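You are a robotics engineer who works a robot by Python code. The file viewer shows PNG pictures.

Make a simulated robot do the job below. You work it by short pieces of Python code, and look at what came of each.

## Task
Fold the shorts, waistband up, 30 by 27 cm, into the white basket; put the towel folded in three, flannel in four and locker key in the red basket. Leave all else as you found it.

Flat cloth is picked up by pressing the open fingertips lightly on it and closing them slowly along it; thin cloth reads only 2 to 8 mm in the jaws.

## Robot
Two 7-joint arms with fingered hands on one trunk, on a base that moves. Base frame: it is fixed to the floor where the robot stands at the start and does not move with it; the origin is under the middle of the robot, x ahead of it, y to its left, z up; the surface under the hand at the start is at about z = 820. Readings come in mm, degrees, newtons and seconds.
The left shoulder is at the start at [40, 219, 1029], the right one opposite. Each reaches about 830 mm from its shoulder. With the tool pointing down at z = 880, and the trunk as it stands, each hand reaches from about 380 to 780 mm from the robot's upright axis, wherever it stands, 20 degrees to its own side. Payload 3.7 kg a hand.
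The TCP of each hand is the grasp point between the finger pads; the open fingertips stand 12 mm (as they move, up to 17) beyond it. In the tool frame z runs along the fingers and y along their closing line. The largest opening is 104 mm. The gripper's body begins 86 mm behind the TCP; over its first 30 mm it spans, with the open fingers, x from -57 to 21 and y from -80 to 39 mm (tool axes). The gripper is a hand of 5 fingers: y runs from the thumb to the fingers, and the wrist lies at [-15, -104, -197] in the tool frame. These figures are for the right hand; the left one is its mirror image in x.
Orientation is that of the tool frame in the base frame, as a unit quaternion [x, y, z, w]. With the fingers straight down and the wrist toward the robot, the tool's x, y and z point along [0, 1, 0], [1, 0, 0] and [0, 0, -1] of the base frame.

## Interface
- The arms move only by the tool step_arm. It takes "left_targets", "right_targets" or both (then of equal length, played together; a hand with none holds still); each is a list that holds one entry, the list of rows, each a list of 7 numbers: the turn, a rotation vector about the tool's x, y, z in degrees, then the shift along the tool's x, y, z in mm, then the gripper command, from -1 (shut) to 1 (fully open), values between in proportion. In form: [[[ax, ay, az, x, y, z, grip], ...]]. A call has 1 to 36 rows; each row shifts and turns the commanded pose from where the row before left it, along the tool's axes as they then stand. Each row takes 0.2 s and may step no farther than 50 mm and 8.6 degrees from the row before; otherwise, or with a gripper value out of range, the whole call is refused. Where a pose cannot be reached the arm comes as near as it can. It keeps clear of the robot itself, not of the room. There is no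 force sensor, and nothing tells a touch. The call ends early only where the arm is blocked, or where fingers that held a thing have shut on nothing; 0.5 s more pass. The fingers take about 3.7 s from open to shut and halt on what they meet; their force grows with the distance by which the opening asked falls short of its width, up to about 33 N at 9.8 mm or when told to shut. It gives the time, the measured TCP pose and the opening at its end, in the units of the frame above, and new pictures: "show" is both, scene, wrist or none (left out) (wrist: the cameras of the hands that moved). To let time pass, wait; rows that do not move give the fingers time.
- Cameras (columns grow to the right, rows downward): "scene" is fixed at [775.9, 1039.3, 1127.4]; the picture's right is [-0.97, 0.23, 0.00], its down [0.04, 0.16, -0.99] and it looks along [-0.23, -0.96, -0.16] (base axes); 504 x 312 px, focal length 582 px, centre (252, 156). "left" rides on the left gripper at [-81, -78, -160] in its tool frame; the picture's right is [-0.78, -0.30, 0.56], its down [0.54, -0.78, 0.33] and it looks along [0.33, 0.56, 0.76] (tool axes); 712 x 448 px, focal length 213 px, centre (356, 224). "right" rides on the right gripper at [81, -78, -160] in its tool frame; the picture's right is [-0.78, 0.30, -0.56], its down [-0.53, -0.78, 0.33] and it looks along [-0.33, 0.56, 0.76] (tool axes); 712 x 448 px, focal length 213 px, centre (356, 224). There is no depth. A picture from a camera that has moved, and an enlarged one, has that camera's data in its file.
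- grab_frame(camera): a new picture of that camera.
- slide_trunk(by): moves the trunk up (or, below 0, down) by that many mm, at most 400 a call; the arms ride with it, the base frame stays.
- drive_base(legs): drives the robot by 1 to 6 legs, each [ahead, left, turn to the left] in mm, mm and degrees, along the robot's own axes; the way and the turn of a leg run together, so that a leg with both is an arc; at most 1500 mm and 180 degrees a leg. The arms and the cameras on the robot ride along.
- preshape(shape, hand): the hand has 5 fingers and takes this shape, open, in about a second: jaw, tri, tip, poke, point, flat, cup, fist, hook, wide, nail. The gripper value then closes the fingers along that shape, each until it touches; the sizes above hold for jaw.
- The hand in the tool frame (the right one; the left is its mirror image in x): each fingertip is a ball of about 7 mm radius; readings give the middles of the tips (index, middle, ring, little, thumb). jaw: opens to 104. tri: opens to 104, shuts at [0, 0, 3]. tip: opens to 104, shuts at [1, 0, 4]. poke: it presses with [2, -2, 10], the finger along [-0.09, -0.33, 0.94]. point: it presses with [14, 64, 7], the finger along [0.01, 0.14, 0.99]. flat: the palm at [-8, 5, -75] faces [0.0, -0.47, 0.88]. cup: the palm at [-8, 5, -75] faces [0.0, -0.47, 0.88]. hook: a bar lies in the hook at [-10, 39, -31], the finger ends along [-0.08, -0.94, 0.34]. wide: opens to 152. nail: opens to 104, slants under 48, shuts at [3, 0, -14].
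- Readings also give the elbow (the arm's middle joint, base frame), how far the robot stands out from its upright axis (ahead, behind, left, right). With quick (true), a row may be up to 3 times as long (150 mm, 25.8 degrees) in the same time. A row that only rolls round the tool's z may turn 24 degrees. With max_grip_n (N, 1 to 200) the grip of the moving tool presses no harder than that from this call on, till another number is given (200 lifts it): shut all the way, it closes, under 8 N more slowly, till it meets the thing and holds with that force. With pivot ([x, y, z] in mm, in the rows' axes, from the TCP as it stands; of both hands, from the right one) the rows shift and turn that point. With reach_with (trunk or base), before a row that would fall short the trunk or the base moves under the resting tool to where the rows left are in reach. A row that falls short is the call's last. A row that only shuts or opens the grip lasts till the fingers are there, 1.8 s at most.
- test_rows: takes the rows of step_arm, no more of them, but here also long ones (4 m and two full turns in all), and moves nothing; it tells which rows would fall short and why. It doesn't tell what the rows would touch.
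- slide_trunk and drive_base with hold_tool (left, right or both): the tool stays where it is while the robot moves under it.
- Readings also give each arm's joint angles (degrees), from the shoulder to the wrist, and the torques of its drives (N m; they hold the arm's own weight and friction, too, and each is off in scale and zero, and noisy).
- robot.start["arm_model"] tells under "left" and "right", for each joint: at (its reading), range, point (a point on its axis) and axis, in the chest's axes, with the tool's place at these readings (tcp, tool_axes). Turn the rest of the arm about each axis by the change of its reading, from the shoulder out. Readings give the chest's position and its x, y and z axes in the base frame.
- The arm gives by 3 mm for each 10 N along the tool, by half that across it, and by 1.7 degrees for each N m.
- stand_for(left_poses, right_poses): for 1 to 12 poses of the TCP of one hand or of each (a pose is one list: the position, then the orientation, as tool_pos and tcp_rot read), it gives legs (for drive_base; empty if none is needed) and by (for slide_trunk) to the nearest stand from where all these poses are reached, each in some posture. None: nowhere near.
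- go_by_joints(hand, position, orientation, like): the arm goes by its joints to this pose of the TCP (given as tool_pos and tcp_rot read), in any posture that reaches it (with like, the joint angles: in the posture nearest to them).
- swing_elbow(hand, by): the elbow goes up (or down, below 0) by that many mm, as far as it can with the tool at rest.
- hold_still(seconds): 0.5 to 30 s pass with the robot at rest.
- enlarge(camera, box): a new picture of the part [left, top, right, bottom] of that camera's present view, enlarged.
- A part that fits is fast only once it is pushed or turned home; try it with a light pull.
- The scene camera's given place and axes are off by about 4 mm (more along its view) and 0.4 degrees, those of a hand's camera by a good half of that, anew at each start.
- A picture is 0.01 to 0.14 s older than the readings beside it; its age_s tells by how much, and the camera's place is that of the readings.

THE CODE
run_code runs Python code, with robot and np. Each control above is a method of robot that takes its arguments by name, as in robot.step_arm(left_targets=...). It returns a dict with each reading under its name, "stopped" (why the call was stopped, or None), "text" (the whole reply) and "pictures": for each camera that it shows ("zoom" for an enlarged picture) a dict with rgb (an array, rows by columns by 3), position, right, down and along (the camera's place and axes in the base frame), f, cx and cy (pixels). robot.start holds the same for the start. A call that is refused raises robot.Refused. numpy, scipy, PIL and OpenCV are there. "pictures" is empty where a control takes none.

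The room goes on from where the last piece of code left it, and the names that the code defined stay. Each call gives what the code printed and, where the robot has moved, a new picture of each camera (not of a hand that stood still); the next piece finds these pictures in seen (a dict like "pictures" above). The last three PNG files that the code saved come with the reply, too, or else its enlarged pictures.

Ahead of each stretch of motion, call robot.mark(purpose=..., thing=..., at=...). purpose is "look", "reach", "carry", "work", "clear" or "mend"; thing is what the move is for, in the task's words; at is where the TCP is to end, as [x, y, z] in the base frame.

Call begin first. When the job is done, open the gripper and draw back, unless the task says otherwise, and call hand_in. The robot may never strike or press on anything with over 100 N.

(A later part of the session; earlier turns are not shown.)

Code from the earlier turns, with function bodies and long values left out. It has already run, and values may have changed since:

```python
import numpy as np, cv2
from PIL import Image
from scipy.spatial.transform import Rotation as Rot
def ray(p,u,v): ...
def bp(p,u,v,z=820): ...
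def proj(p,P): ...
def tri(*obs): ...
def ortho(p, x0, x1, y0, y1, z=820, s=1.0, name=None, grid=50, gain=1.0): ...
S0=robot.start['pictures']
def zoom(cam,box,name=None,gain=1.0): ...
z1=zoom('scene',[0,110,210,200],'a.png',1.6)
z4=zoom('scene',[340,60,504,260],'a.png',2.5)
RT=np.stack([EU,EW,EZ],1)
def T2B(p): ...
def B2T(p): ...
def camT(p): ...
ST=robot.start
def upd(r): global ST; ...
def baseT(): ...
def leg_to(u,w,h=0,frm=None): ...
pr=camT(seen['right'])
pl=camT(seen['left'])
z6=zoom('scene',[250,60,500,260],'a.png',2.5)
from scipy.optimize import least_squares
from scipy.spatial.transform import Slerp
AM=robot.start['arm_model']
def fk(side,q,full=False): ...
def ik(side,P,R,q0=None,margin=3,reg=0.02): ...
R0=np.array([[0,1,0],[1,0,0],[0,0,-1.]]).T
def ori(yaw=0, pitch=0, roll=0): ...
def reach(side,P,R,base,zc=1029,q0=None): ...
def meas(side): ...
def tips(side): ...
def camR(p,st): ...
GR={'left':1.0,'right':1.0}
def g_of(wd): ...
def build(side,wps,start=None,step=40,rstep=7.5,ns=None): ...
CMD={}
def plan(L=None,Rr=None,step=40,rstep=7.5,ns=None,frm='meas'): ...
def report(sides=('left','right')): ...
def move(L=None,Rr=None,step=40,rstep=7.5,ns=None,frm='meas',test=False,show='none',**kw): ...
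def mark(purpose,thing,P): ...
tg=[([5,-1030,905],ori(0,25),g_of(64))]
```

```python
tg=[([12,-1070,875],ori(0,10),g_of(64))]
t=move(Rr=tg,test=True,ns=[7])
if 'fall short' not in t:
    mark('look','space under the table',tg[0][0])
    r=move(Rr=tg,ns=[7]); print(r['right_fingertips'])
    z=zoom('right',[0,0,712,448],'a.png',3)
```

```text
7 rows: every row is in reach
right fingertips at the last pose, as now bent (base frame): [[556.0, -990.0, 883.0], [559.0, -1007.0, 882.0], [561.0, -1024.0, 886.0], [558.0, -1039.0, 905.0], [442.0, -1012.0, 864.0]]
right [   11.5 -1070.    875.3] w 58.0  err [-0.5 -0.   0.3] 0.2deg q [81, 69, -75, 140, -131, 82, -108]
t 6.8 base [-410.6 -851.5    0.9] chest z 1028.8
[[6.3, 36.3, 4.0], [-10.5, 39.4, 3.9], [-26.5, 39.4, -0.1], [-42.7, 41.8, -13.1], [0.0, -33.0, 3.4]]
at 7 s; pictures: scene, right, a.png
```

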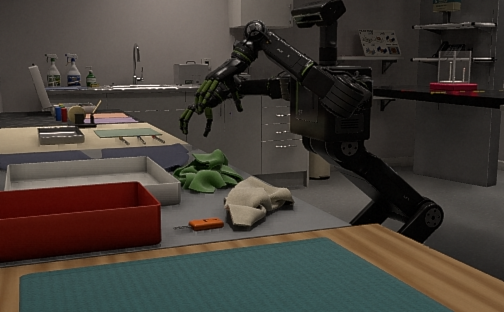

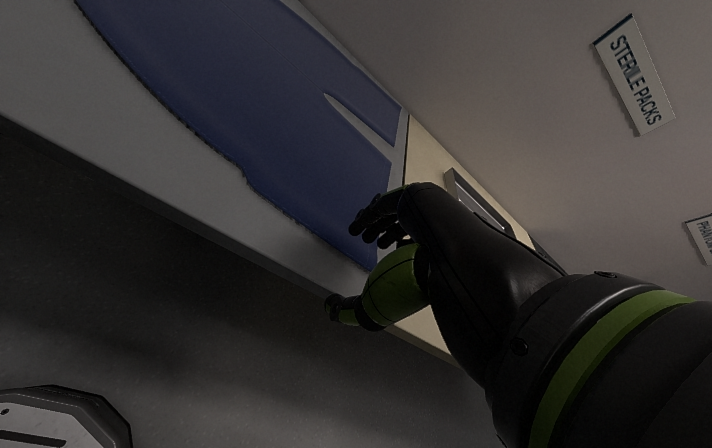

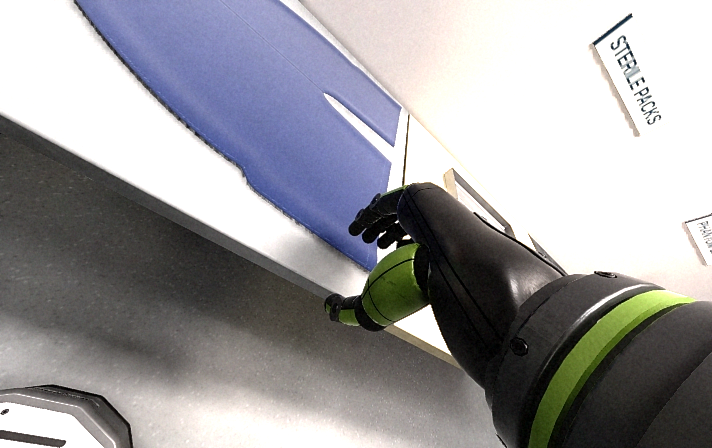

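```python
S2=dict(seen); p2=camT(seen['right'])
print(p2['position'])
ortho(p2,-30,780,-1250,-600,name='o_r.png',s=1.2,gain=2.0)
# features via ortho coordinates -> pixel
def px(p,u,w,z=820): 
    uv,_=proj(p,[u,w,z]); return (p,float(uv[0]),float(uv[1]))
print('crotch',tri((pr,323,129),(p2,324.5,93),(pl,522,37)))
print('far hem corner',tri((pr,408.5,116.5),(p2,401.5,107)))
print('step near',tri((pr,249,245),(p2,248,184)))
za=zoom('right',[200,60,420,280],'a.png',2.5)
zb=zoom('left',[230,70,450,230],'b.png',2.2)
```

```text
[ -93.08837263 -990.52386386 1017.8       ]
crotch (array([ 384.91819748, -941.13721479,  813.27872743]), [5.2, 2.3, 3.2])
far hem corner (array([  688.95741475, -1133.67322159,   826.38015385]), [0.1, 0.1])
step near (array([  64.72347209, -954.96846568,  824.80973205]), [0.1, 0.1])
at 7 s; pictures: o_r.png, a.png, b.png
```

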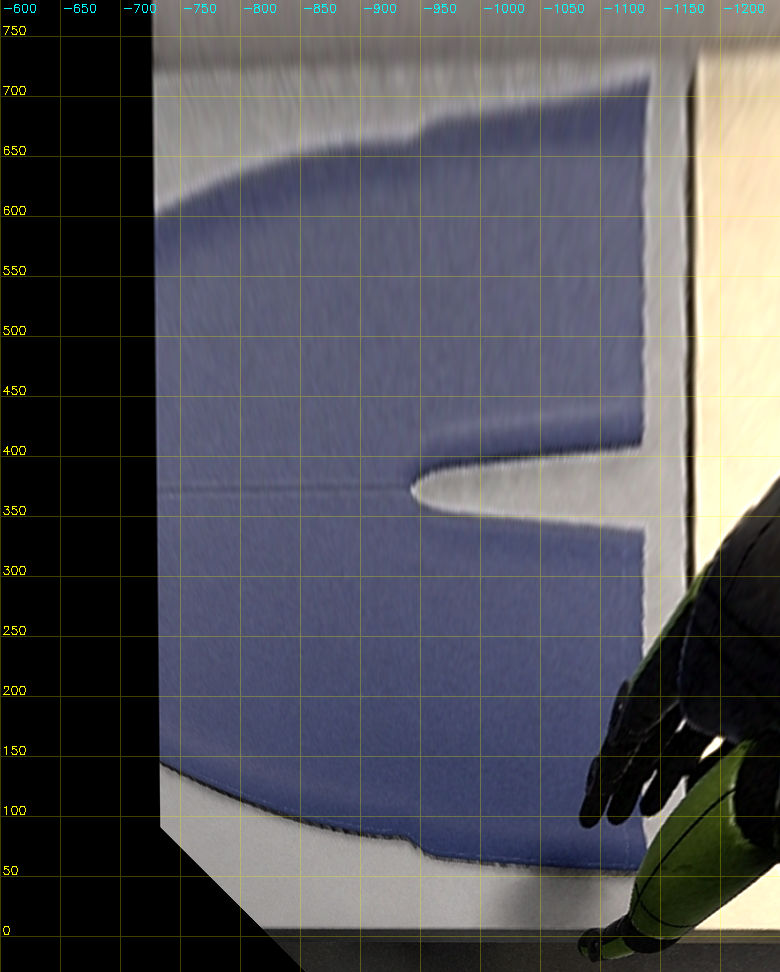

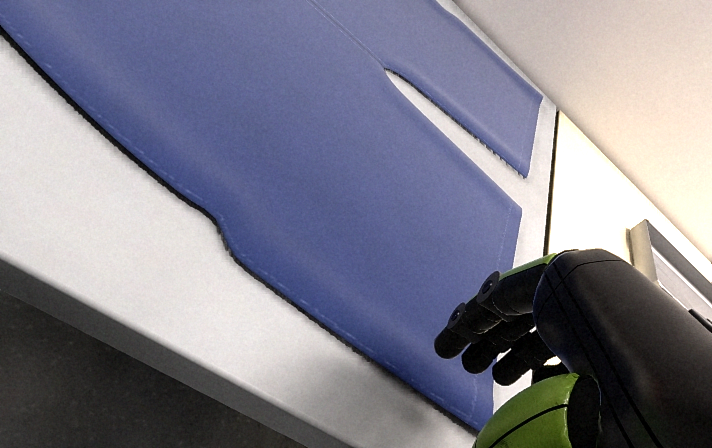

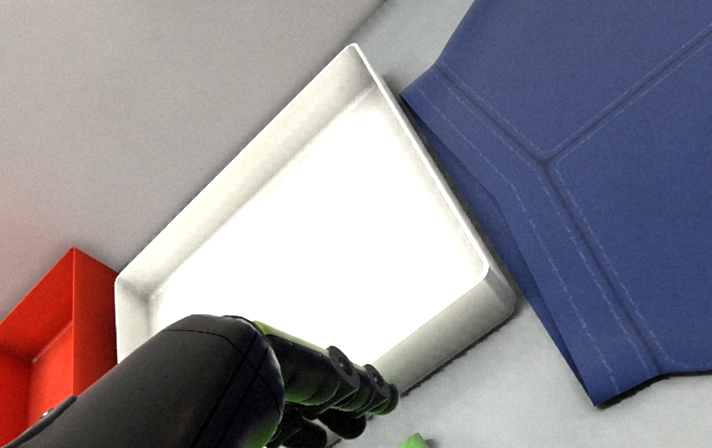

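```python
for base in ([-125,-900,15],[-135,-905,20],[-145,-905,25]):
  for zc in (1069,1089):
    out=[]
    for side,P,pit in (('right',[660,-1100,830],0),('left',[545,-693,830],0)):
        q,e,er=reach(side,P,ori(0,pit),base,zc,q0=robot.start[side+'_joint angles']); out.append((round(e,1),round(er,1),np.round(q).astype(int).tolist()))
    print(base,zc,out)
for base in ([-400,-905,20],[-350,-880,0]):
    for side,P,pit in (('right',[112,-1100,838],20),('left',[227,-693,838],20)):
        q,e,er=reach(side,P,ori(0,pit),base,1089,q0=robot.start[side+'_joint angles']); print(base,side,round(e,1),round(er,1),np.round(q))
# white basket rim
zs=zoom('scene',[0,130,200,254],'a.png',1.5); zsT=camT(zs); zbT=camT(zb); p0=camT(S0['right'])
print('near right rim corner',tri((zbT,487,272),(camT(z1),351,160)))
print('far right rim corner',tri((zbT,354,44),(camT(z1),22,179)))
print('far left rim',tri((zbT,117,276),(p0,372,86)))
print('near left rim',tri((camT(z1),431,222),(p0,342,181)))
```

```text
[-125, -900, 15] 1069 [(np.float64(0.0), np.float64(0.0), [81, 35, -77, 40, -115, 55, -156]), (np.float64(0.0), np.float64(0.0), [79, 4, -71, 41, 55, -59, 23])]
[-125, -900, 15] 1089 [(np.float64(0.0), np.float64(0.0), [79, 34, -77, 39, -115, 53, -156]), (np.float64(0.0), np.float64(0.0), [77, 3, -71, 40, 54, -57, 23])]
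[-135, -905, 20] 1069 [(np.float64(0.0), np.float64(0.0), [80, 43, -76, 45, -115, 56, -154]), (np.float64(1.4), np.float64(0.5), [84, -15, -65, 9, 61, -50, 4])]
[-135, -905, 20] 1089 [(np.float64(0.0), np.float64(0.0), [78, 42, -77, 44, -115, 53, -154]), (np.float64(2.2), np.float64(0.8), [82, -16, -66, 8, 60, -48, 4])]
[-145, -905, 25] 1069 [(np.float64(0.0), np.float64(0.0), [79, 50, -76, 48, -115, 56, -153]), (np.float64(15.2), np.float64(5.2), [84, -20, -79, 8, 73, -44, 5])]
[-145, -905, 25] 1089 [(np.float64(0.0), np.float64(0.0), [77, 50, -76, 47, -115, 53, -153]), (np.float64(16.5), np.float64(5.5), [82, -20, -78, 8, 71, -42, 5])]
[-400, -905, 20] right 4.4 3.9 [ -10.   69.   -2.  137. -161.   73. -112.]
[-400, -905, 20] left 0.0 0.0 [ 67.  15. -72.  75.  27. -50.  48.]
[-350, -880, 0] right 3.4 3.2 [  53.   65.  -70.  133. -161.   70. -105.]
[-350, -880, 0] left 0.0 0.0 [ 57.  47. -68. 109.  18. -66.  67.]
near right rim corner (array([ 272.10165415, -631.36570012,  870.03012856]), [0.9, 0.9])
far right rim corner (array([ 613.76294078, -628.09166544,  870.85984308]), [0.7, 0.7])
far left rim (array([ 596.16277221, -276.37100543,  875.75561181]), [3.2, 3.2])
near left rim (array([ 267.10184658, -273.45885194,  868.12558986]), [1.1, 1.1])
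at 7 s; pictures: a.png
```

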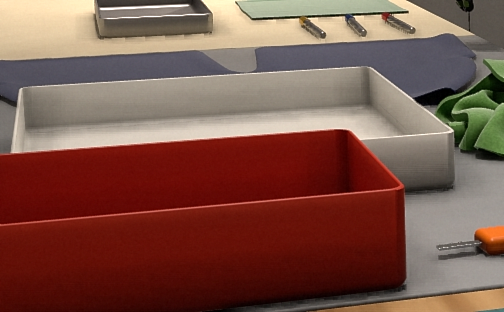

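```python
mark('reach','shorts',[660,-1100,830])
r=upd(robot.slide_trunk(by=60)); CMD.clear(); report()
r=upd(robot.drive_base(legs=[leg_to(-128,-900,15)])); report()
print(r['text'])
```

```text
left [  76.3 -583.6 1055.3] w 103.8  q [88, 55, -55, 109, 71, -98, 46]
right [   11.8 -1069.9   934. ] w 64.2  q [82, 69, -76, 140, -131, 82, -107]
t 8.3 base [-410.6 -851.5    0.9] chest z 1088.3
left [ 280.2 -520.  1055.8] w 103.8  q [88, 55, -55, 109, 71, -98, 46]
right [  337.3 -1007.2   934.7] w 64.2  q [82, 69, -75, 140, -131, 82, -107]
t 11.0 base [-127.8 -900.7   15. ] chest z 1088.5
time_s: 11.0
left_tool_pos: [692.9, -423.1, 1055.8]
left_tcp_rot: [0.552, 0.834, -0.001, 0.002]
left_gripper_width: 103.8
left_shape: jaw
left_fingertips: [[-5.3, 58.1, 3.2], [11.5, 59.1, 3.3], [27.9, 59.6, 0.1], [43.4, 57.1, -19.1], [-0.4, -58.7, 1.9]]
left_joint angles: [88.4, 55.1, -54.9, 108.7, 70.6, -98.2, 45.9]
left_joint torques: [10.52, 1.28, 6.06, 0.31, -0.42, 0.67, -0.03]
left_elbow: [374.0, -330.0, 1095.0]
right_tool_pos: [814.4, -898.3, 934.7]
right_tcp_rot: [0.556, 0.826, 0.072, 0.049]
right_gripper_width: 64.2
right_shape: jaw
right_fingertips: [[5.9, 39.1, 3.8], [-10.5, 39.4, 3.9], [-26.5, 39.4, -0.1], [-42.7, 41.8, -13.1], [0.0, -40.0, 2.7]]
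right_joint angles: [82.2, 68.6, -75.4, 140.3, -130.9, 81.9, -107.4]
right_joint torques: [9.29, 0.89, 5.81, -0.14, -0.95, -0.26, 0.02]
right_elbow: [692.8, -1255.0, 1075.8]
trunk travel left (down, up): [-326.0, 145.0]
robot x, y, heading: [339.2, -854.7, 22.6]
stands out: [570.0, 390.0, 540.0, 570.0]
chest position: [339.4, -853.0, 1088.5]
chest axes: [[0.9227, 0.3856, -0.0013], [-0.3856, 0.9227, 0.0], [0.0012, 0.0005, 1.0]]
at 11 s; pictures: scene, right, left
```

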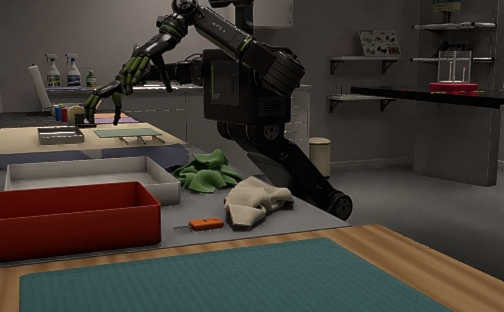

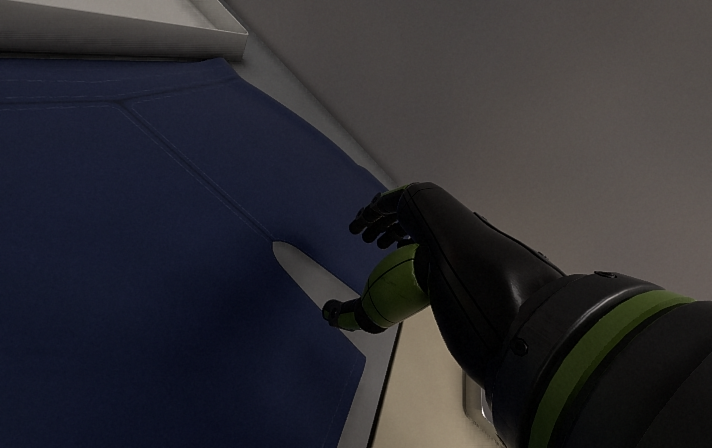

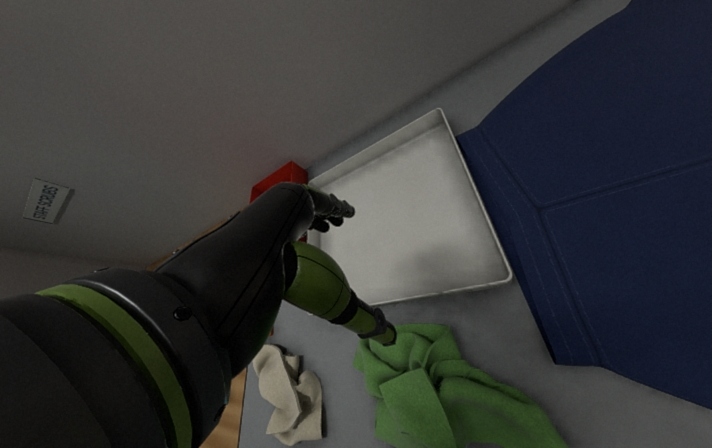

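```python
S3=dict(seen); p3r=camT(seen['right']); p3l=camT(seen['left'])
ortho(p3r,250,780,-1200,-550,name='o_r.png',s=1.4,gain=2.2,z=824)
ortho(p3l,0,780,-950,-50,name='o_l.png',s=1.2,gain=2.0,z=824)
zg=zoom('left',[330,290,580,448],'a.png',2.2); zg3=camT(zg)
print(p3r['position'],p3l['position'])
```

```text
[ 216.14867789 -956.08338499 1078.1       ] [ 226.55284707 -617.95900955 1215.4       ]
at 11 s; pictures: o_r.png, o_l.png, a.png
```

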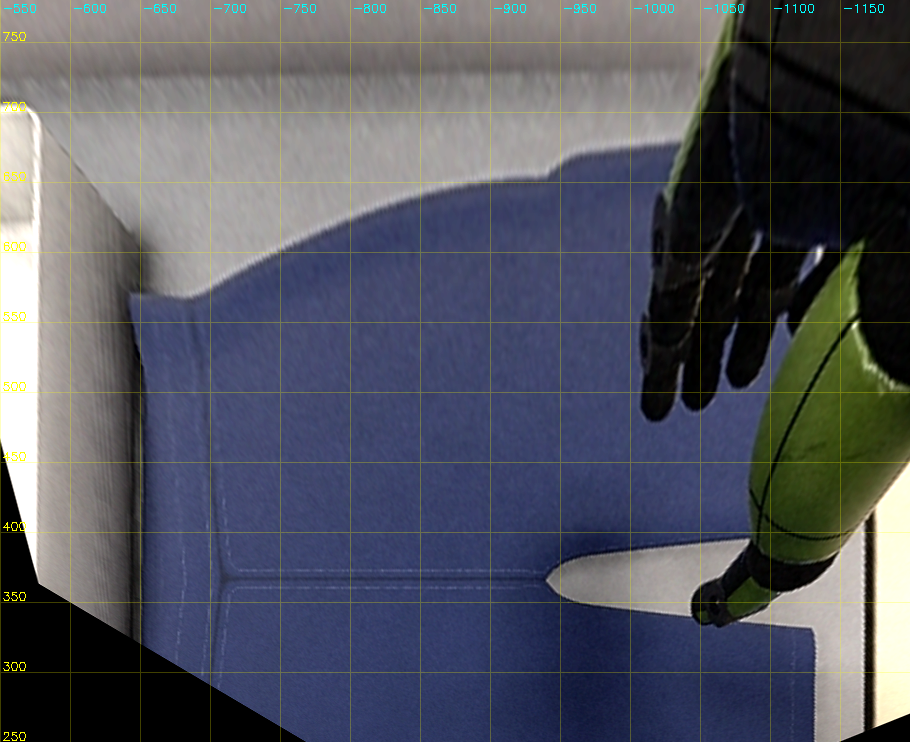

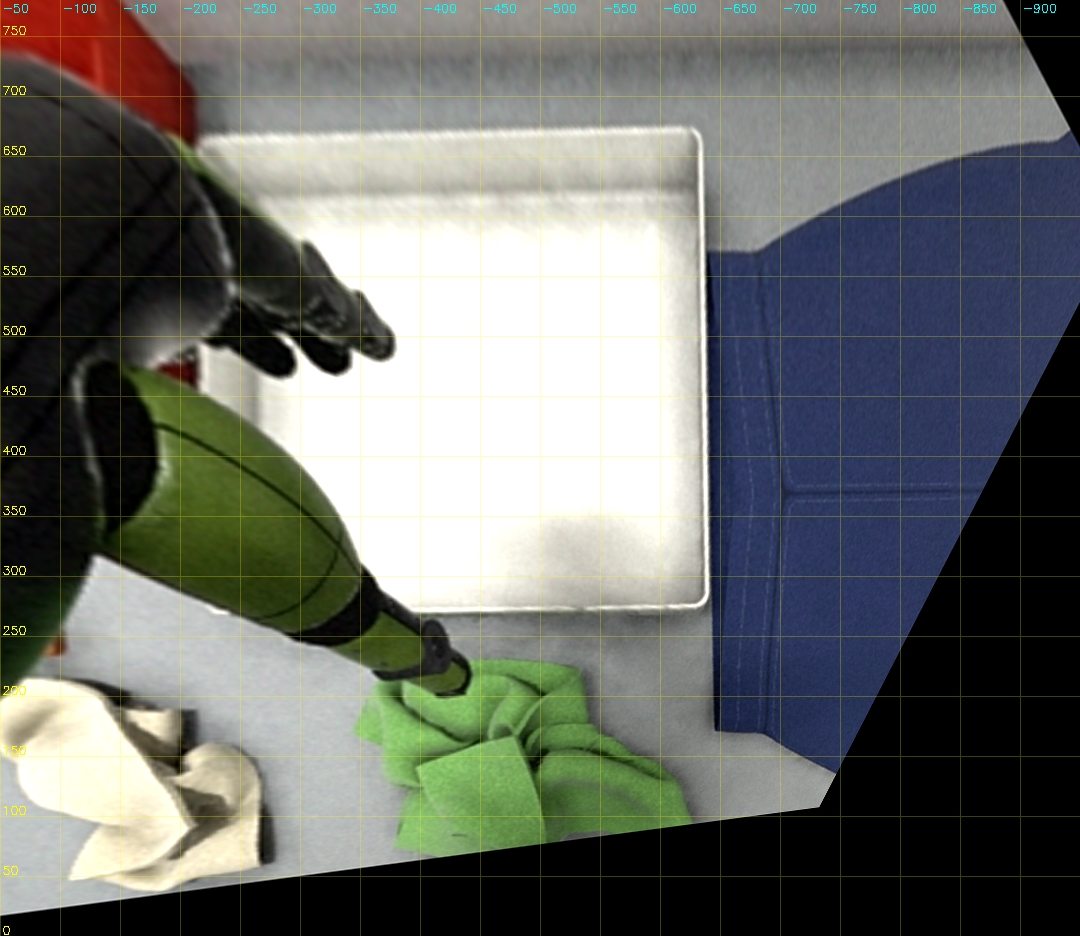

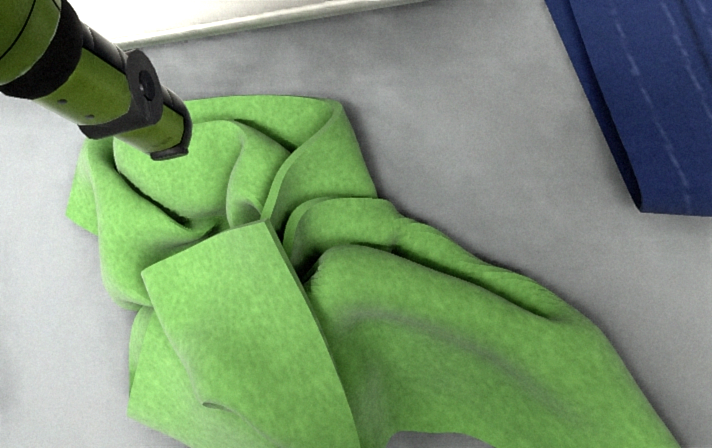

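```python
GR['left']=1.0
g=g_of(54)
L=[([505,-690,925],ori(0,0),g),([545,-706,858],ori(0,0),g)]
Rr=[([615,-1090,890],ori(0,0),g),([650,-1100,858],ori(0,0),g)]
t=move(L,Rr,test=True,ns=[9,4])
if 'fall short' not in t:
    mark('reach','shorts',Rr[-1][0])
    r=move(L,Rr,ns=[9,4]); print(r['right_fingertips'],r['left_fingertips'])
```

```text
13 rows: every row is in reach
left fingertips at the last pose, as now bent (base frame): [[1037.0, -571.0, 856.0], [1036.0, -554.0, 855.0], [1035.0, -537.0, 859.0], [1030.0, -523.0, 878.0], [921.0, -581.0, 857.0]]
right fingertips at the last pose, as now bent (base frame): [[1174.0, -938.0, 855.0], [1176.0, -954.0, 855.0], [1180.0, -970.0, 859.0], [1183.0, -986.0, 871.0], [1097.0, -954.0, 856.0]]
left [ 544.5 -706.4  858.2] w 54.0  err [-0.5 -0.4  0.2] 0.2deg q [79, 2, -68, 41, 53, -61, 24]
right [  650.  -1100.2   858.6] w 54.0  err [ 0.  -0.2  0.6] 0.1deg q [81, 38, -76, 47, -117, 58, -153]
t 14.8 base [-127.8 -900.7   15. ] chest z 1087.8
[[6.2, 33.6, 3.9], [-11.5, 34.6, 3.3], [-26.9, 33.9, 0.3], [-43.1, 36.6, -12.0], [-0.1, -36.1, 4.2]] [[-6.2, 33.1, 4.6], [11.1, 34.9, 4.2], [27.5, 35.2, 0.6], [43.2, 37.3, -12.0], [-0.5, -35.0, 3.3]]
at 15 s; pictures: scene, right, left
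```

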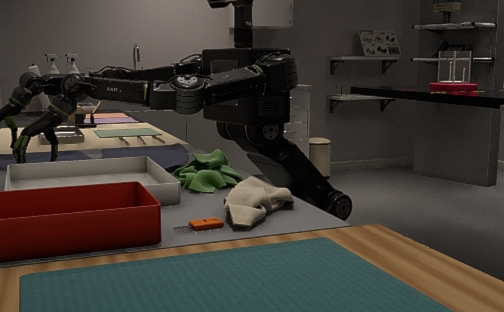

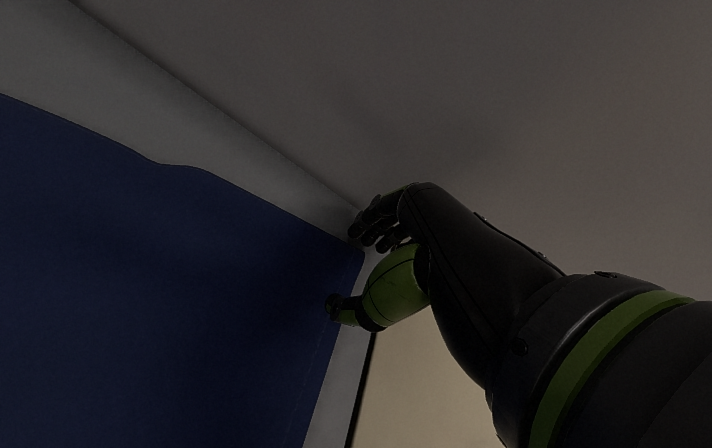

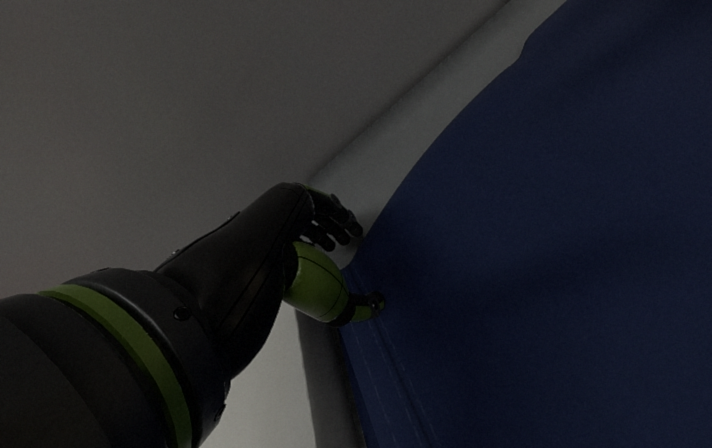

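```python
def hv(side,z=824,half=110,name=None,gain=3.0,box=None,s=3.0,ctr=None):
    box=box or ([190,130,490,370] if side=='right' else [222,130,522,370])
    p=camT(zoom(side,box)); P,_=meas(side); c=P if ctr is None else ctr
    x0,x1,y0,y1=int(c[0]-half),int(c[0]+half),int(c[1]-half),int(c[1]+half)
    im=ortho(p,x0,x1,y0,y1,z=z,s=s,grid=20,gain=gain)
    for t in tips(side): cv2.circle(im,(int((y1-t[1])*s),int((x1-t[0])*s)),int(7*s),(255,0,0),1)
    if name: Image.fromarray(im).save(name)
    return im
a=hv('left');b=hv('right'); h=min(a.shape[0],b.shape[0])
Image.fromarray(np.hstack([a[:h],b[:h]])).save('a.png')
print(tips('left'),tips('right'))
```

```text
[[ 577.60648467 -712.528217    853.49424077]
 [ 579.39141321 -695.2278155   853.94160866]
 [ 579.68561774 -678.8384497   857.59018817]
 [ 581.80418133 -663.17447555  870.23184953]
 [ 509.50486529 -706.89614645  854.99064248]] [[  683.63369608 -1094.08748205   854.7       ]
 [  684.60030016 -1111.78933722   855.3       ]
 [  683.87124662 -1127.18798914   858.3       ]
 [  686.54067769 -1143.39305433   870.6       ]
 [  613.92193408 -1100.25596963   854.4       ]]
at 15 s; pictures: a.png
```

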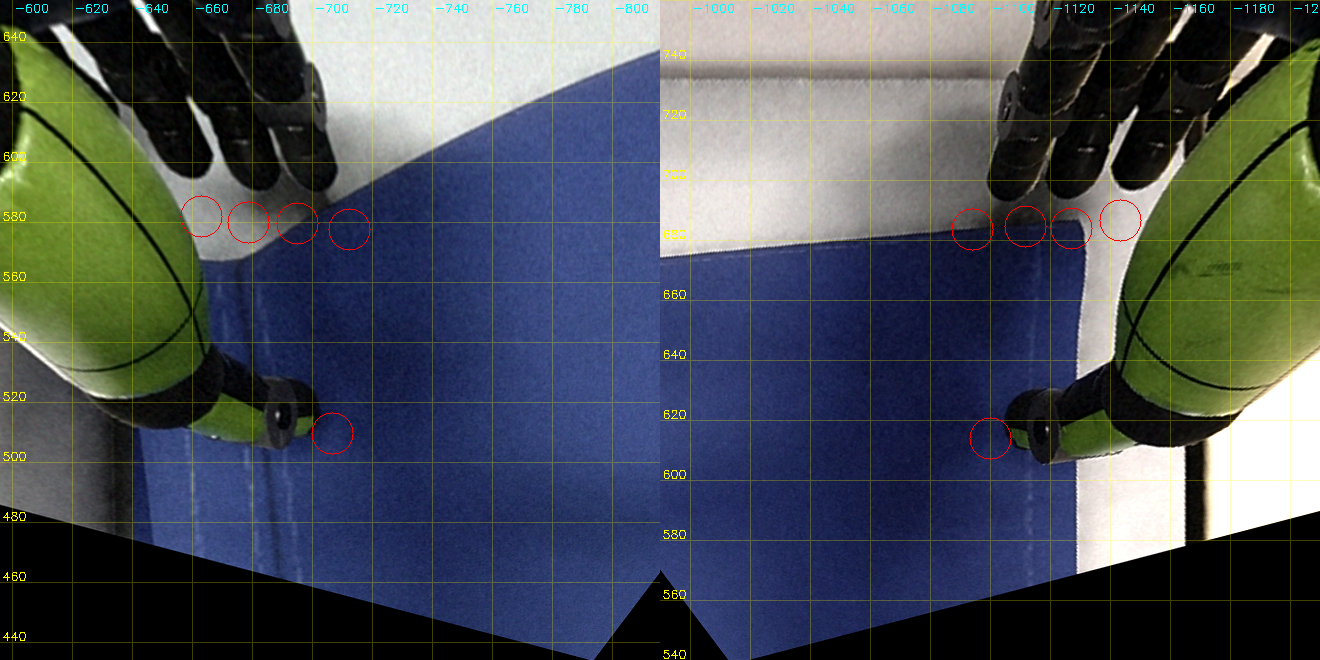

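```python
L=[([553,-699,840],ori(0,0),g),([553,-699,830],ori(0,0),g)]
Rr=[([657,-1102,840],ori(0,0),g),([657,-1102,830],ori(0,0),g)]
tq0={s:ST[s+'_joint torques'] for s in('left','right')}
mark('reach','shorts',Rr[-1][0])
r=move(L,Rr,ns=[2,3])
for s in('left','right'): print(s,tq0[s],ST[s+'_joint torques'],ST[s+'_fingertips'])
def pair(name='a.png',gain=3.0):
    a=zoom('left',[262,170,442,350]);b=zoom('right',[270,170,450,350])
    im=np.hstack([a['rgb'],b['rgb']]); Image.fromarray(np.clip(255*(im/255.*gain)**0.8,0,255).astype(np.uint8)).save(name); return camT(a),camT(b)
_=pair()
```

```text
left [ 552.7 -699.9  833.7] w 54.0  err [-0.3 -0.9  3.7] 0.3deg q [78, -1, -68, 34, 53, -56, 20]
right [  656.9 -1100.9   835.9] w 53.8  err [-0.1  1.1  5.9] 0.2deg q [80, 35, -75, 40, -116, 54, -156]
t 16.2 base [-127.8 -900.7   15. ] chest z 1087.9
left [16.28, -1.3, 4.2, 4.05, -0.15, 1.07, -0.08] [13.8, -0.98, 2.79, 2.85, -0.05, 0.39, -0.1] [[-6.2, 33.1, 4.6], [11.1, 34.9, 4.2], [27.5, 35.2, 0.6], [43.2, 37.3, -12.0], [-0.1, -34.8, 2.9]]
right [17.68, -0.09, 4.85, 0.76, -0.41, -0.69, -0.07] [12.82, -0.17, 3.01, 0.15, -0.16, 0.08, -0.18] [[6.2, 33.6, 3.9], [-11.5, 34.6, 3.3], [-26.9, 33.9, 0.3], [-43.1, 36.6, -12.0], [0.2, -34.4, 3.0]]
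at 16 s; pictures: scene, right, left, a.png
```

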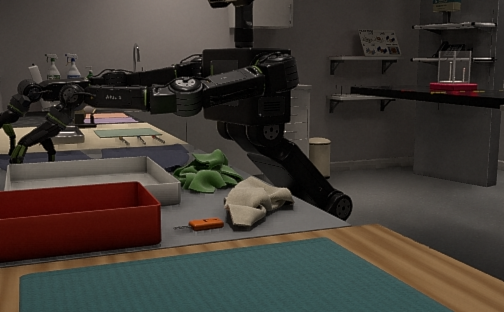

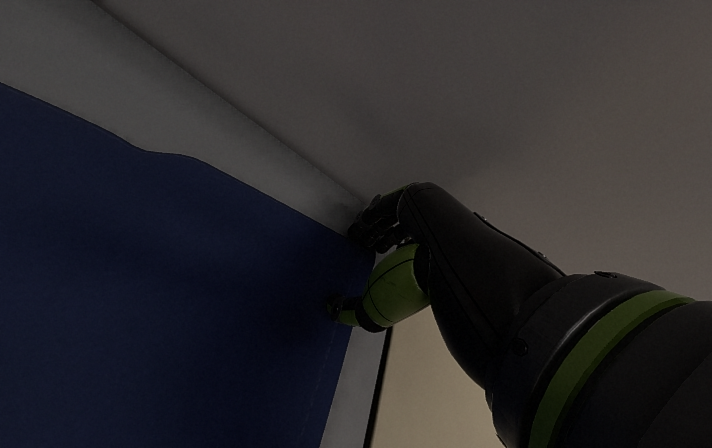

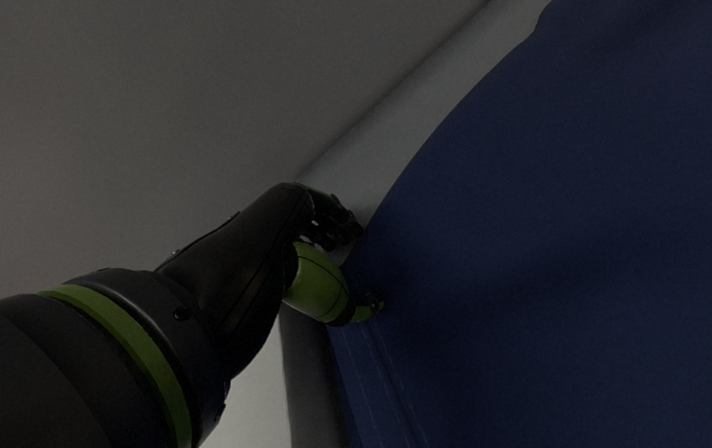

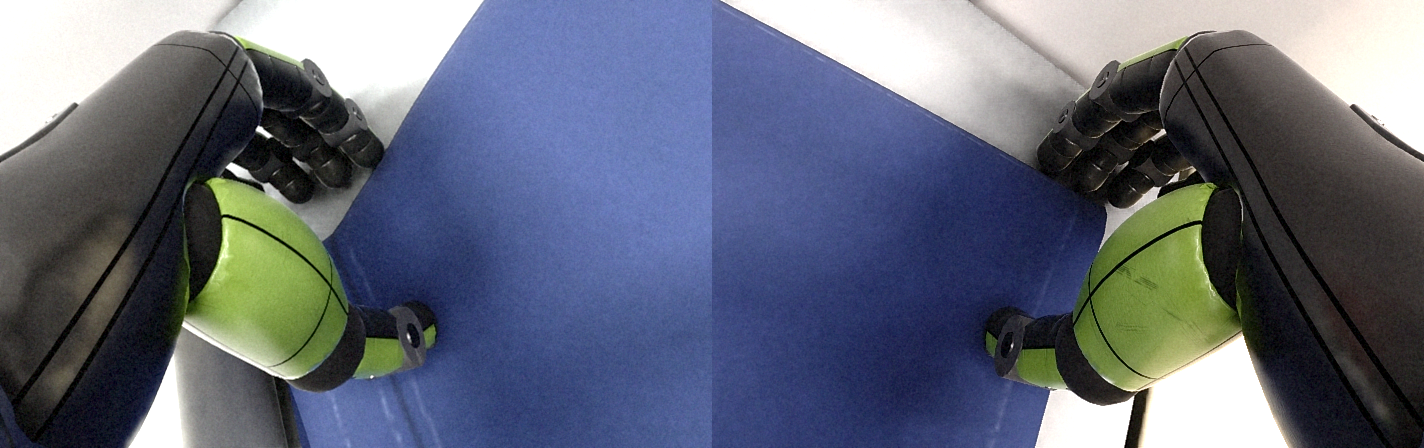

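```python
def grip(sides,g1,n=10,hold=2,**kw):
    a={}
    for s in sides:
        gs=list(np.linspace(GR[s],g1,n+1)[1:])+[g1]*hold
        a[s+'_targets']=[[[0,0,0,0,0,0,float(x)] for x in gs]]
    r=upd(robot.step_arm(show='none',**a,**kw))
    for s in sides: GR[s]=g1
    report(tuple(sides))
    for s in sides: print(s,'tq',ST[s+'_joint torques'],'tips',ST[s+'_fingertips'])
    return r
mark('work','shorts',[657,-1102,830])
r=grip(('left','right'),-1,n=10,hold=2)
_=pair()
```

```text
left [ 552.8 -700.3  832.7] w 4.8  err [-0.2 -1.3  2.7] 0.4deg q [78, 0, -68, 34, 53, -56, 20]
right [  657.2 -1099.7   835. ] w 5.0  err [0.2 2.3 5. ] 0.5deg q [79, 35, -75, 41, -116, 54, -156]
t 21.0 base [-127.9 -900.7   15. ] chest z 1087.8
left tq [13.84, 0.46, 2.2, 2.26, -0.38, 0.34, -0.14] tips [[-8.3, 11.3, 4.2], [10.5, 8.9, 2.2], [27.7, 5.8, 0.1], [42.2, 7.4, -12.9], [-0.3, 2.7, -1.6]]
right tq [13.36, 1.32, 2.71, -0.5, -0.58, 0.19, -0.19] tips [[7.0, 12.0, 4.2], [-12.0, 8.3, 1.6], [-27.1, 4.9, 0.6], [-42.3, 6.9, -12.1], [2.4, -2.3, 0.9]]
at 21 s; pictures: scene, right, left, a.png
```

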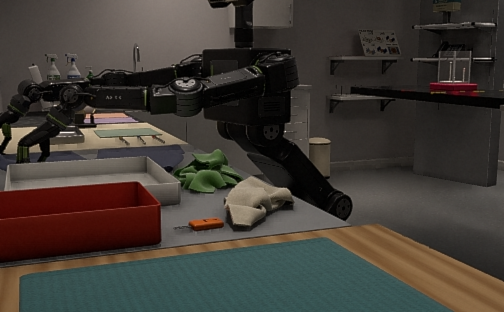

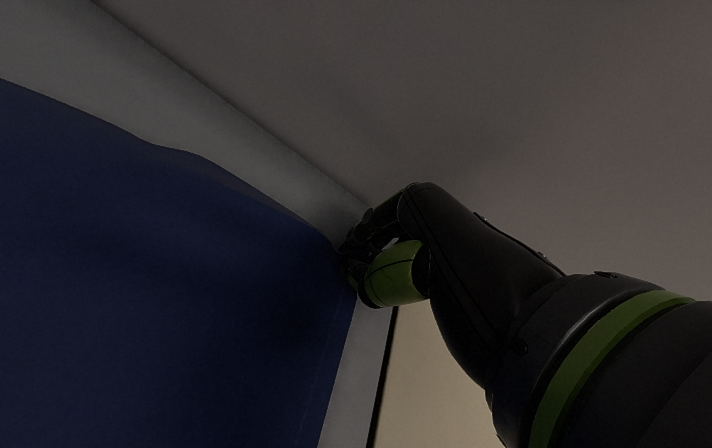

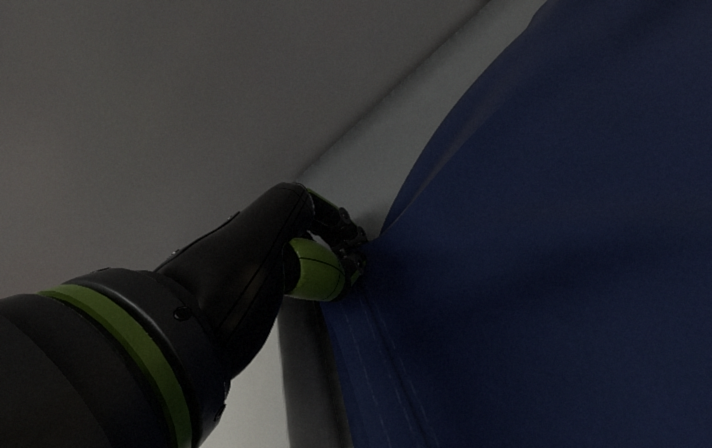

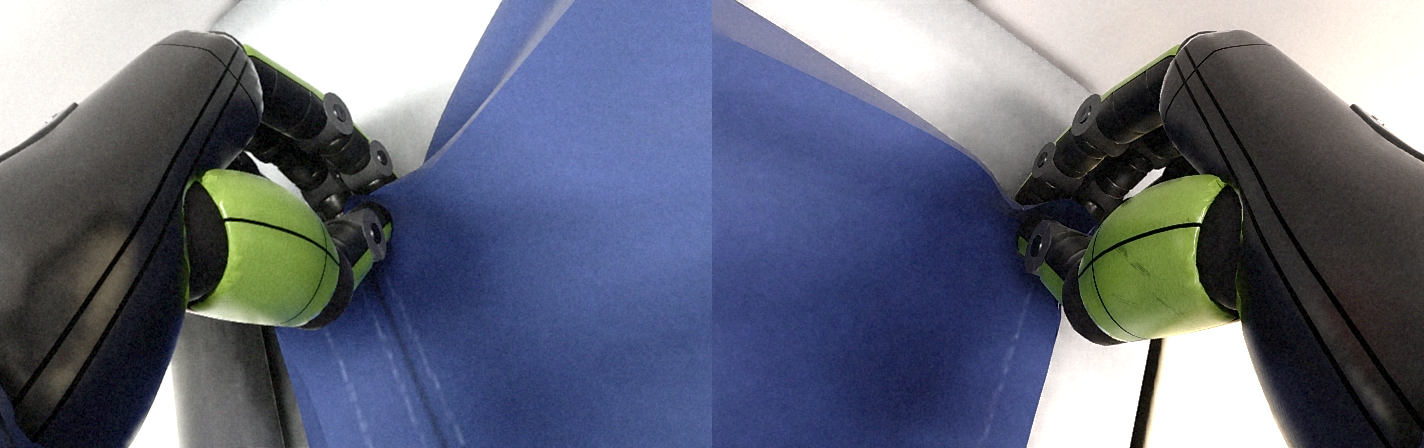

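```python
L=[([547,-699,855],ori(0,0),-1),([530,-699,890],ori(0,0),-1),([495,-699,925],ori(0,3),-1)]
Rr=[([650,-1102,862],ori(0,0),-1),([622,-1102,930],ori(0,0),-1),([555,-1102,1000],ori(0,3),-1)]
t=move(L,Rr,test=True,ns=[3,3,4],frm='cmd')
if 'fall short' not in t:
    mark('work','shorts',Rr[-1][0])
    r=move(L,Rr,ns=[3,3,4],frm='cmd')
    _=pair()
    z=zoom('scene',[0,40,220,200],'b.png',2)
```

```text
10 rows: every row is in reach
left fingertips at the last pose, as now bent (base frame): [[941.0, -578.0, 923.0], [936.0, -560.0, 924.0], [931.0, -544.0, 926.0], [929.0, -528.0, 938.0], [932.0, -572.0, 928.0]]
right fingertips at the last pose, as now bent (base frame): [[1053.0, -955.0, 997.0], [1052.0, -974.0, 999.0], [1051.0, -989.0, 1000.0], [1055.0, -1005.0, 1013.0], [1040.0, -962.0, 1001.0]]
left [ 493.9 -699.5  925.8] w 2.0  err [-1.1 -0.5  0.8] 0.3deg q [81, 16, -68, 70, 52, -72, 36]
right [  554.1 -1102.1  1000.6] w 1.5  err [-0.9 -0.1  0.6] 0.2deg q [92, 56, -73, 84, -118, 78, -138]
t 23.5 base [-127.9 -900.7   15. ] chest z 1089.1
at 24 s; pictures: scene, right, left, a.png, b.png
```

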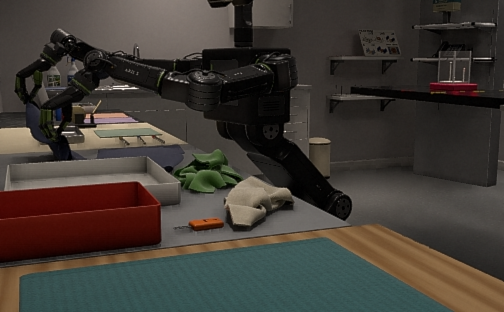

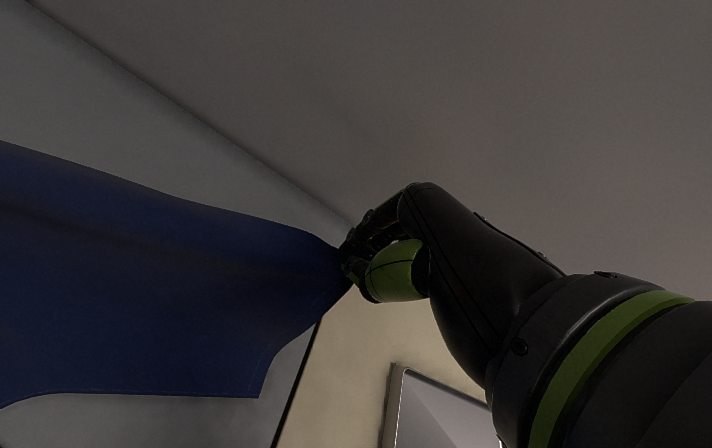

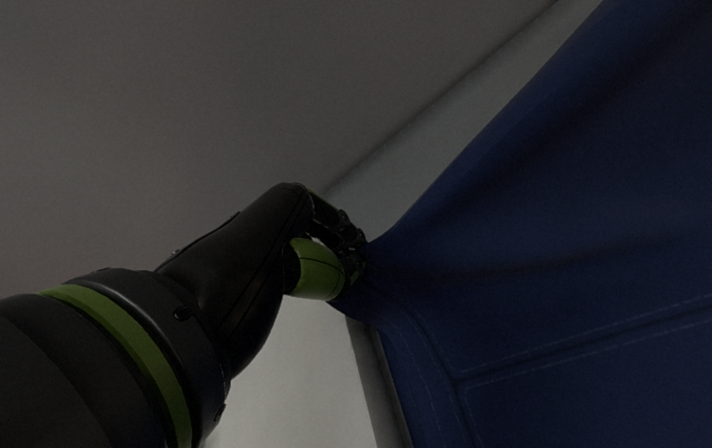

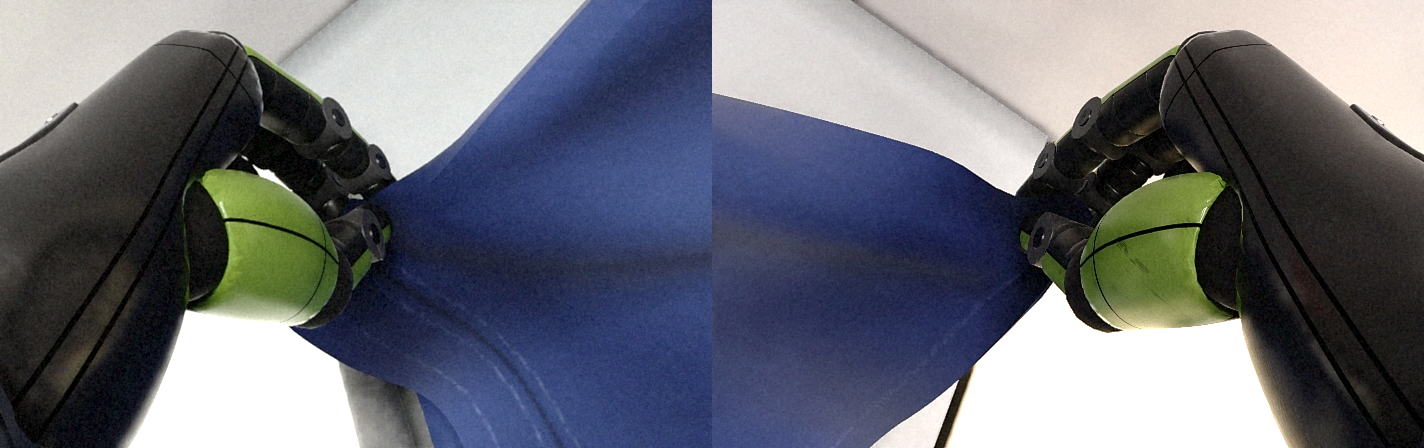

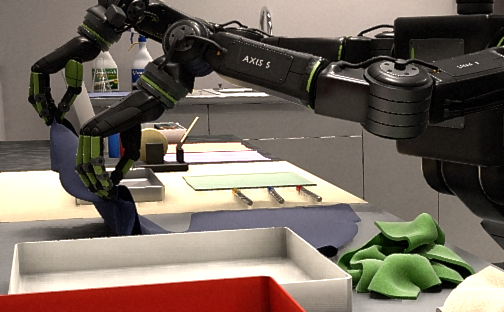

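```python
a=ortho(camT(seen['left']),250,700,-1000,-600,z=824,s=1.6,gain=3)
b=ortho(camT(seen['right']),250,700,-1200,-800,z=824,s=1.6,gain=3)
Image.fromarray(np.hstack([a,b])).save('a.png')
def best(side,P,R,base,zc,n=6,q0=None,seed=0):
    rs=np.random.RandomState(seed); m=AM[side]; res=[]
    q0=np.array(robot.start[side+'_joint angles'] if q0 is None else q0,float)
    for i in range(n):
        q,e,er=reach(side,P,R,base,zc,q0=q0+(rs.randn(7)*25 if i else 0)); res.append((round(e+3*er,0),np.abs(q-q0).max(),q))
        if e+er<0.5 and i==0: break
    res.sort(key=lambda x:(x[0],x[1])); q=res[0][2]; el=fk(side,q,True)[2][3]
    return res[0][0],np.round(q).astype(int).tolist(),'elbow',np.round(el).astype(int).tolist()
for base in ([-230,-1150,45],[-280,-1100,35],[-350,-1000,20]):
    print(base,'R far +90',best('right',[345,-870,835],ori(90),base,1089),'L near +90',best('left',[115,-870,835],ori(90),base,1089))
for base in ([-230,-600,-45],[-280,-650,-35],[-350,-750,-20]):
    print(base,'R near -90',best('right',[115,-870,835],ori(-90),base,1089),'L far -90',best('left',[345,-870,835],ori(-90),base,1089))
```

```text
[-230, -1150, 45] R far +90 (np.float64(43.0), [107, 41, -129, 88, -90, 25, -169], 'elbow', [282, -415, 61]) L near +90 (np.float64(0.0), [85, -3, -95, 90, 59, -112, 134], 'elbow', [353, 184, -28])
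[-280, -1100, 35] R far +90 (np.float64(72.0), [107, 31, -134, 82, -90, 17, -169], 'elbow', [309, -370, 71]) L near +90 (np.float64(0.0), [87, -4, -97, 84, 65, -112, 140], 'elbow', [353, 175, -18])
[-350, -1000, 20] R far +90 (np.float64(118.0), [107, 18, -144, 73, -92, 3, -169], 'elbow', [335, -304, 76]) L near +90 (np.float64(0.0), [88, -9, -99, 68, 72, -112, 145], 'elbow', [348, 149, -11])
[-230, -600, -45] R near -90 (np.float64(0.0), [86, -4, -96, 90, -119, 112, -44], 'elbow', [352, -177, -26]) L far -90 (np.float64(0.0), [64, 41, -57, 76, 79, -64, -19], 'elbow', [267, 416, -98])
[-280, -650, -35] R near -90 (np.float64(0.0), [87, -6, -98, 83, -114, 112, -39], 'elbow', [352, -167, -17]) L far -90 (np.float64(0.0), [68, 28, -54, 56, 82, -69, -37], 'elbow', [310, 354, -94])
[-350, -750, -20] R near -90 (np.float64(0.0), [88, -11, -100, 67, -108, 112, -35], 'elbow', [346, -140, -11]) L far -90 (np.float64(21.0), [82, 4, -55, 8, 90, -70, -74], 'elbow', [355, 223, -30])
at 24 s; pictures: a.png
```

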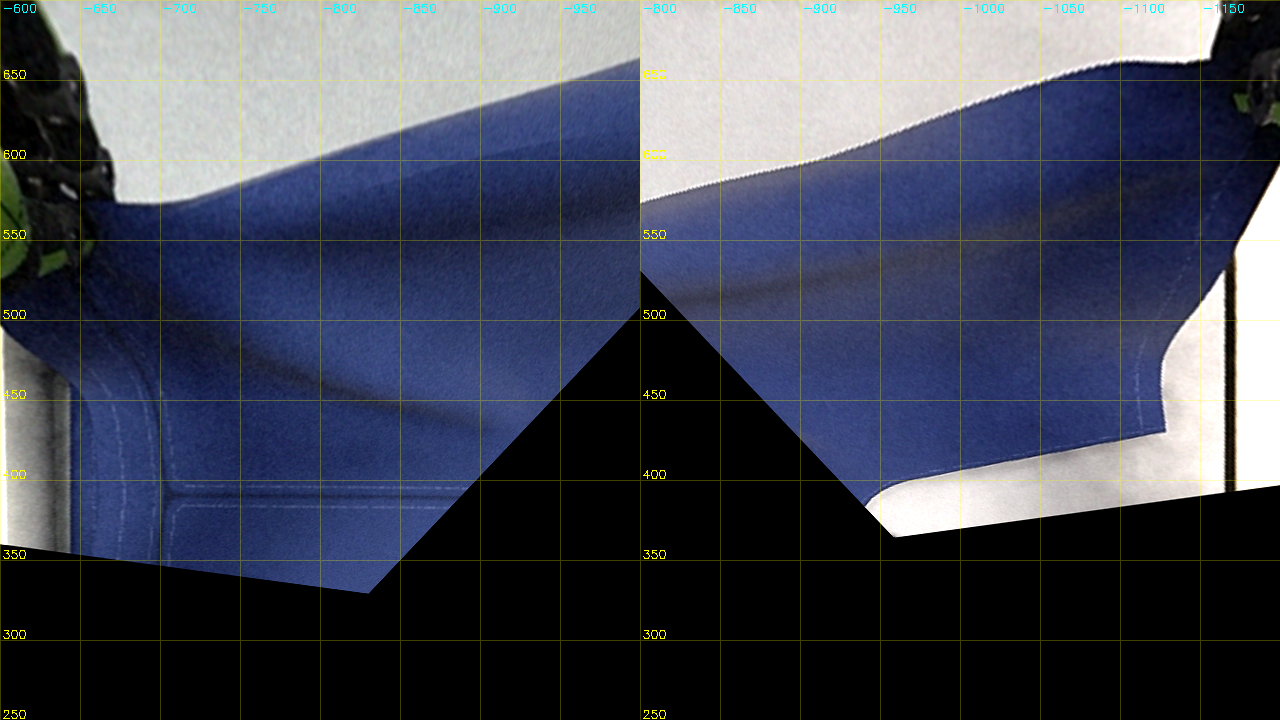

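```python
L=[([445,-699,945],ori(0,10),-1),([385,-699,952],ori(0,18),-1)]
Rr=[([470,-1102,1040],ori(0,10),-1),([378,-1102,1056],ori(0,18),-1)]
t=move(L,Rr,test=True,ns=[4,4],frm='cmd')
for base in ([-330,-890,0],):
    for s,P,R in (('right',Rr[-1][0],Rr[-1][1]),('left',L[-1][0],L[-1][1]),('right',[140,-1102,838],ori(0,20)),('left',[245,-699,838],ori(0,20))):
        print(s,best(s,P,R,base,1089,q0=ST[s+'_joint angles']))
```

```text
8 rows: every row is in reach
left fingertips at the last pose, as now bent (base frame): [[832.0, -592.0, 951.0], [827.0, -573.0, 952.0], [819.0, -559.0, 952.0], [815.0, -543.0, 965.0], [822.0, -585.0, 955.0]]
right fingertips at the last pose, as now bent (base frame): [[880.0, -980.0, 1056.0], [875.0, -998.0, 1057.0], [873.0, -1014.0, 1056.0], [874.0, -1030.0, 1070.0], [867.0, -985.0, 1057.0]]
right (np.float64(0.0), [95, 33, -74, 70, -126, 64, -141], 'elbow', [312, -378, 29])
left (np.float64(0.0), [78, 31, -65, 73, 39, -61, 43], 'elbow', [316, 365, -49])
right (np.float64(12.0), [69, 63, -88, 131, -161, 69, -98], 'elbow', [190, -493, -55])
left (np.float64(0.0), [55, 47, -65, 110, 18, -66, 65], 'elbow', [231, 439, -123])
at 24 s; pictures: scene
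```

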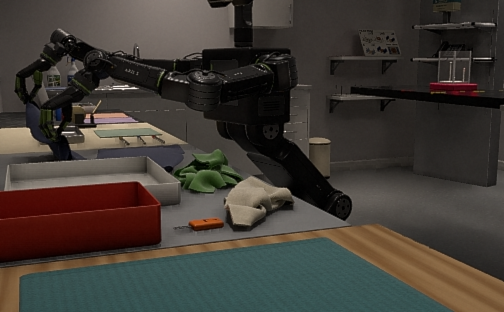

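```python
base=[-370,-865,0]
for s,P,R in (('right',Rr[-1][0],Rr[-1][1]),('left',L[-1][0],L[-1][1]),('right',[140,-1102,838],ori(0,15)),('left',[245,-699,838],ori(0,15))):
    print(s,best(s,P,R,base,1089,q0=ST[s+'_joint angles']))
mark('work','shorts',[140,-1102,838])
r=move(L,Rr,ns=[4,4],frm='cmd')
r=upd(robot.drive_base(legs=[leg_to(*base)],hold_tool='both')); report()
z=zoom('scene',[0,40,260,220],'b.png',2)
```

```text
right (np.float64(0.0), [95, 28, -74, 54, -122, 58, -152], 'elbow', [325, -353, 34])
left (np.float64(0.0), [82, 21, -67, 57, 41, -56, 39], 'elbow', [339, 317, -35])
right (np.float64(0.0), [66, 63, -80, 122, -154, 64, -107], 'elbow', [189, -492, -63])
left (np.float64(0.0), [62, 39, -67, 97, 26, -66, 60], 'elbow', [271, 402, -115])
left [ 384.2 -699.5  952.8] w 1.8  err [-0.8 -0.5  0.8] 0.4deg q [74, 34, -68, 113, 36, -77, 58]
right [  377.2 -1102.7  1056.6] w 1.5  err [-0.8 -0.7  0.6] 0.3deg q [96, 78, -66, 134, -120, 89, -115]
t 26.5 base [-127.9 -900.7   15. ] chest z 1088.4
left [ 384.3 -697.4  952.1] w 1.8  err [-0.7  1.6  0.1] 0.3deg q [81, 22, -66, 58, 40, -56, 39]
right [  378.1 -1100.3  1056.5] w 1.5  err [0.1 1.7 0.5] 0.3deg q [96, 29, -73, 55, -122, 59, -152]
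t 32.5 base [-3.690e+02 -8.644e+02 -1.000e-01] chest z 1088.5
at 33 s; pictures: scene, right, left, b.png
```

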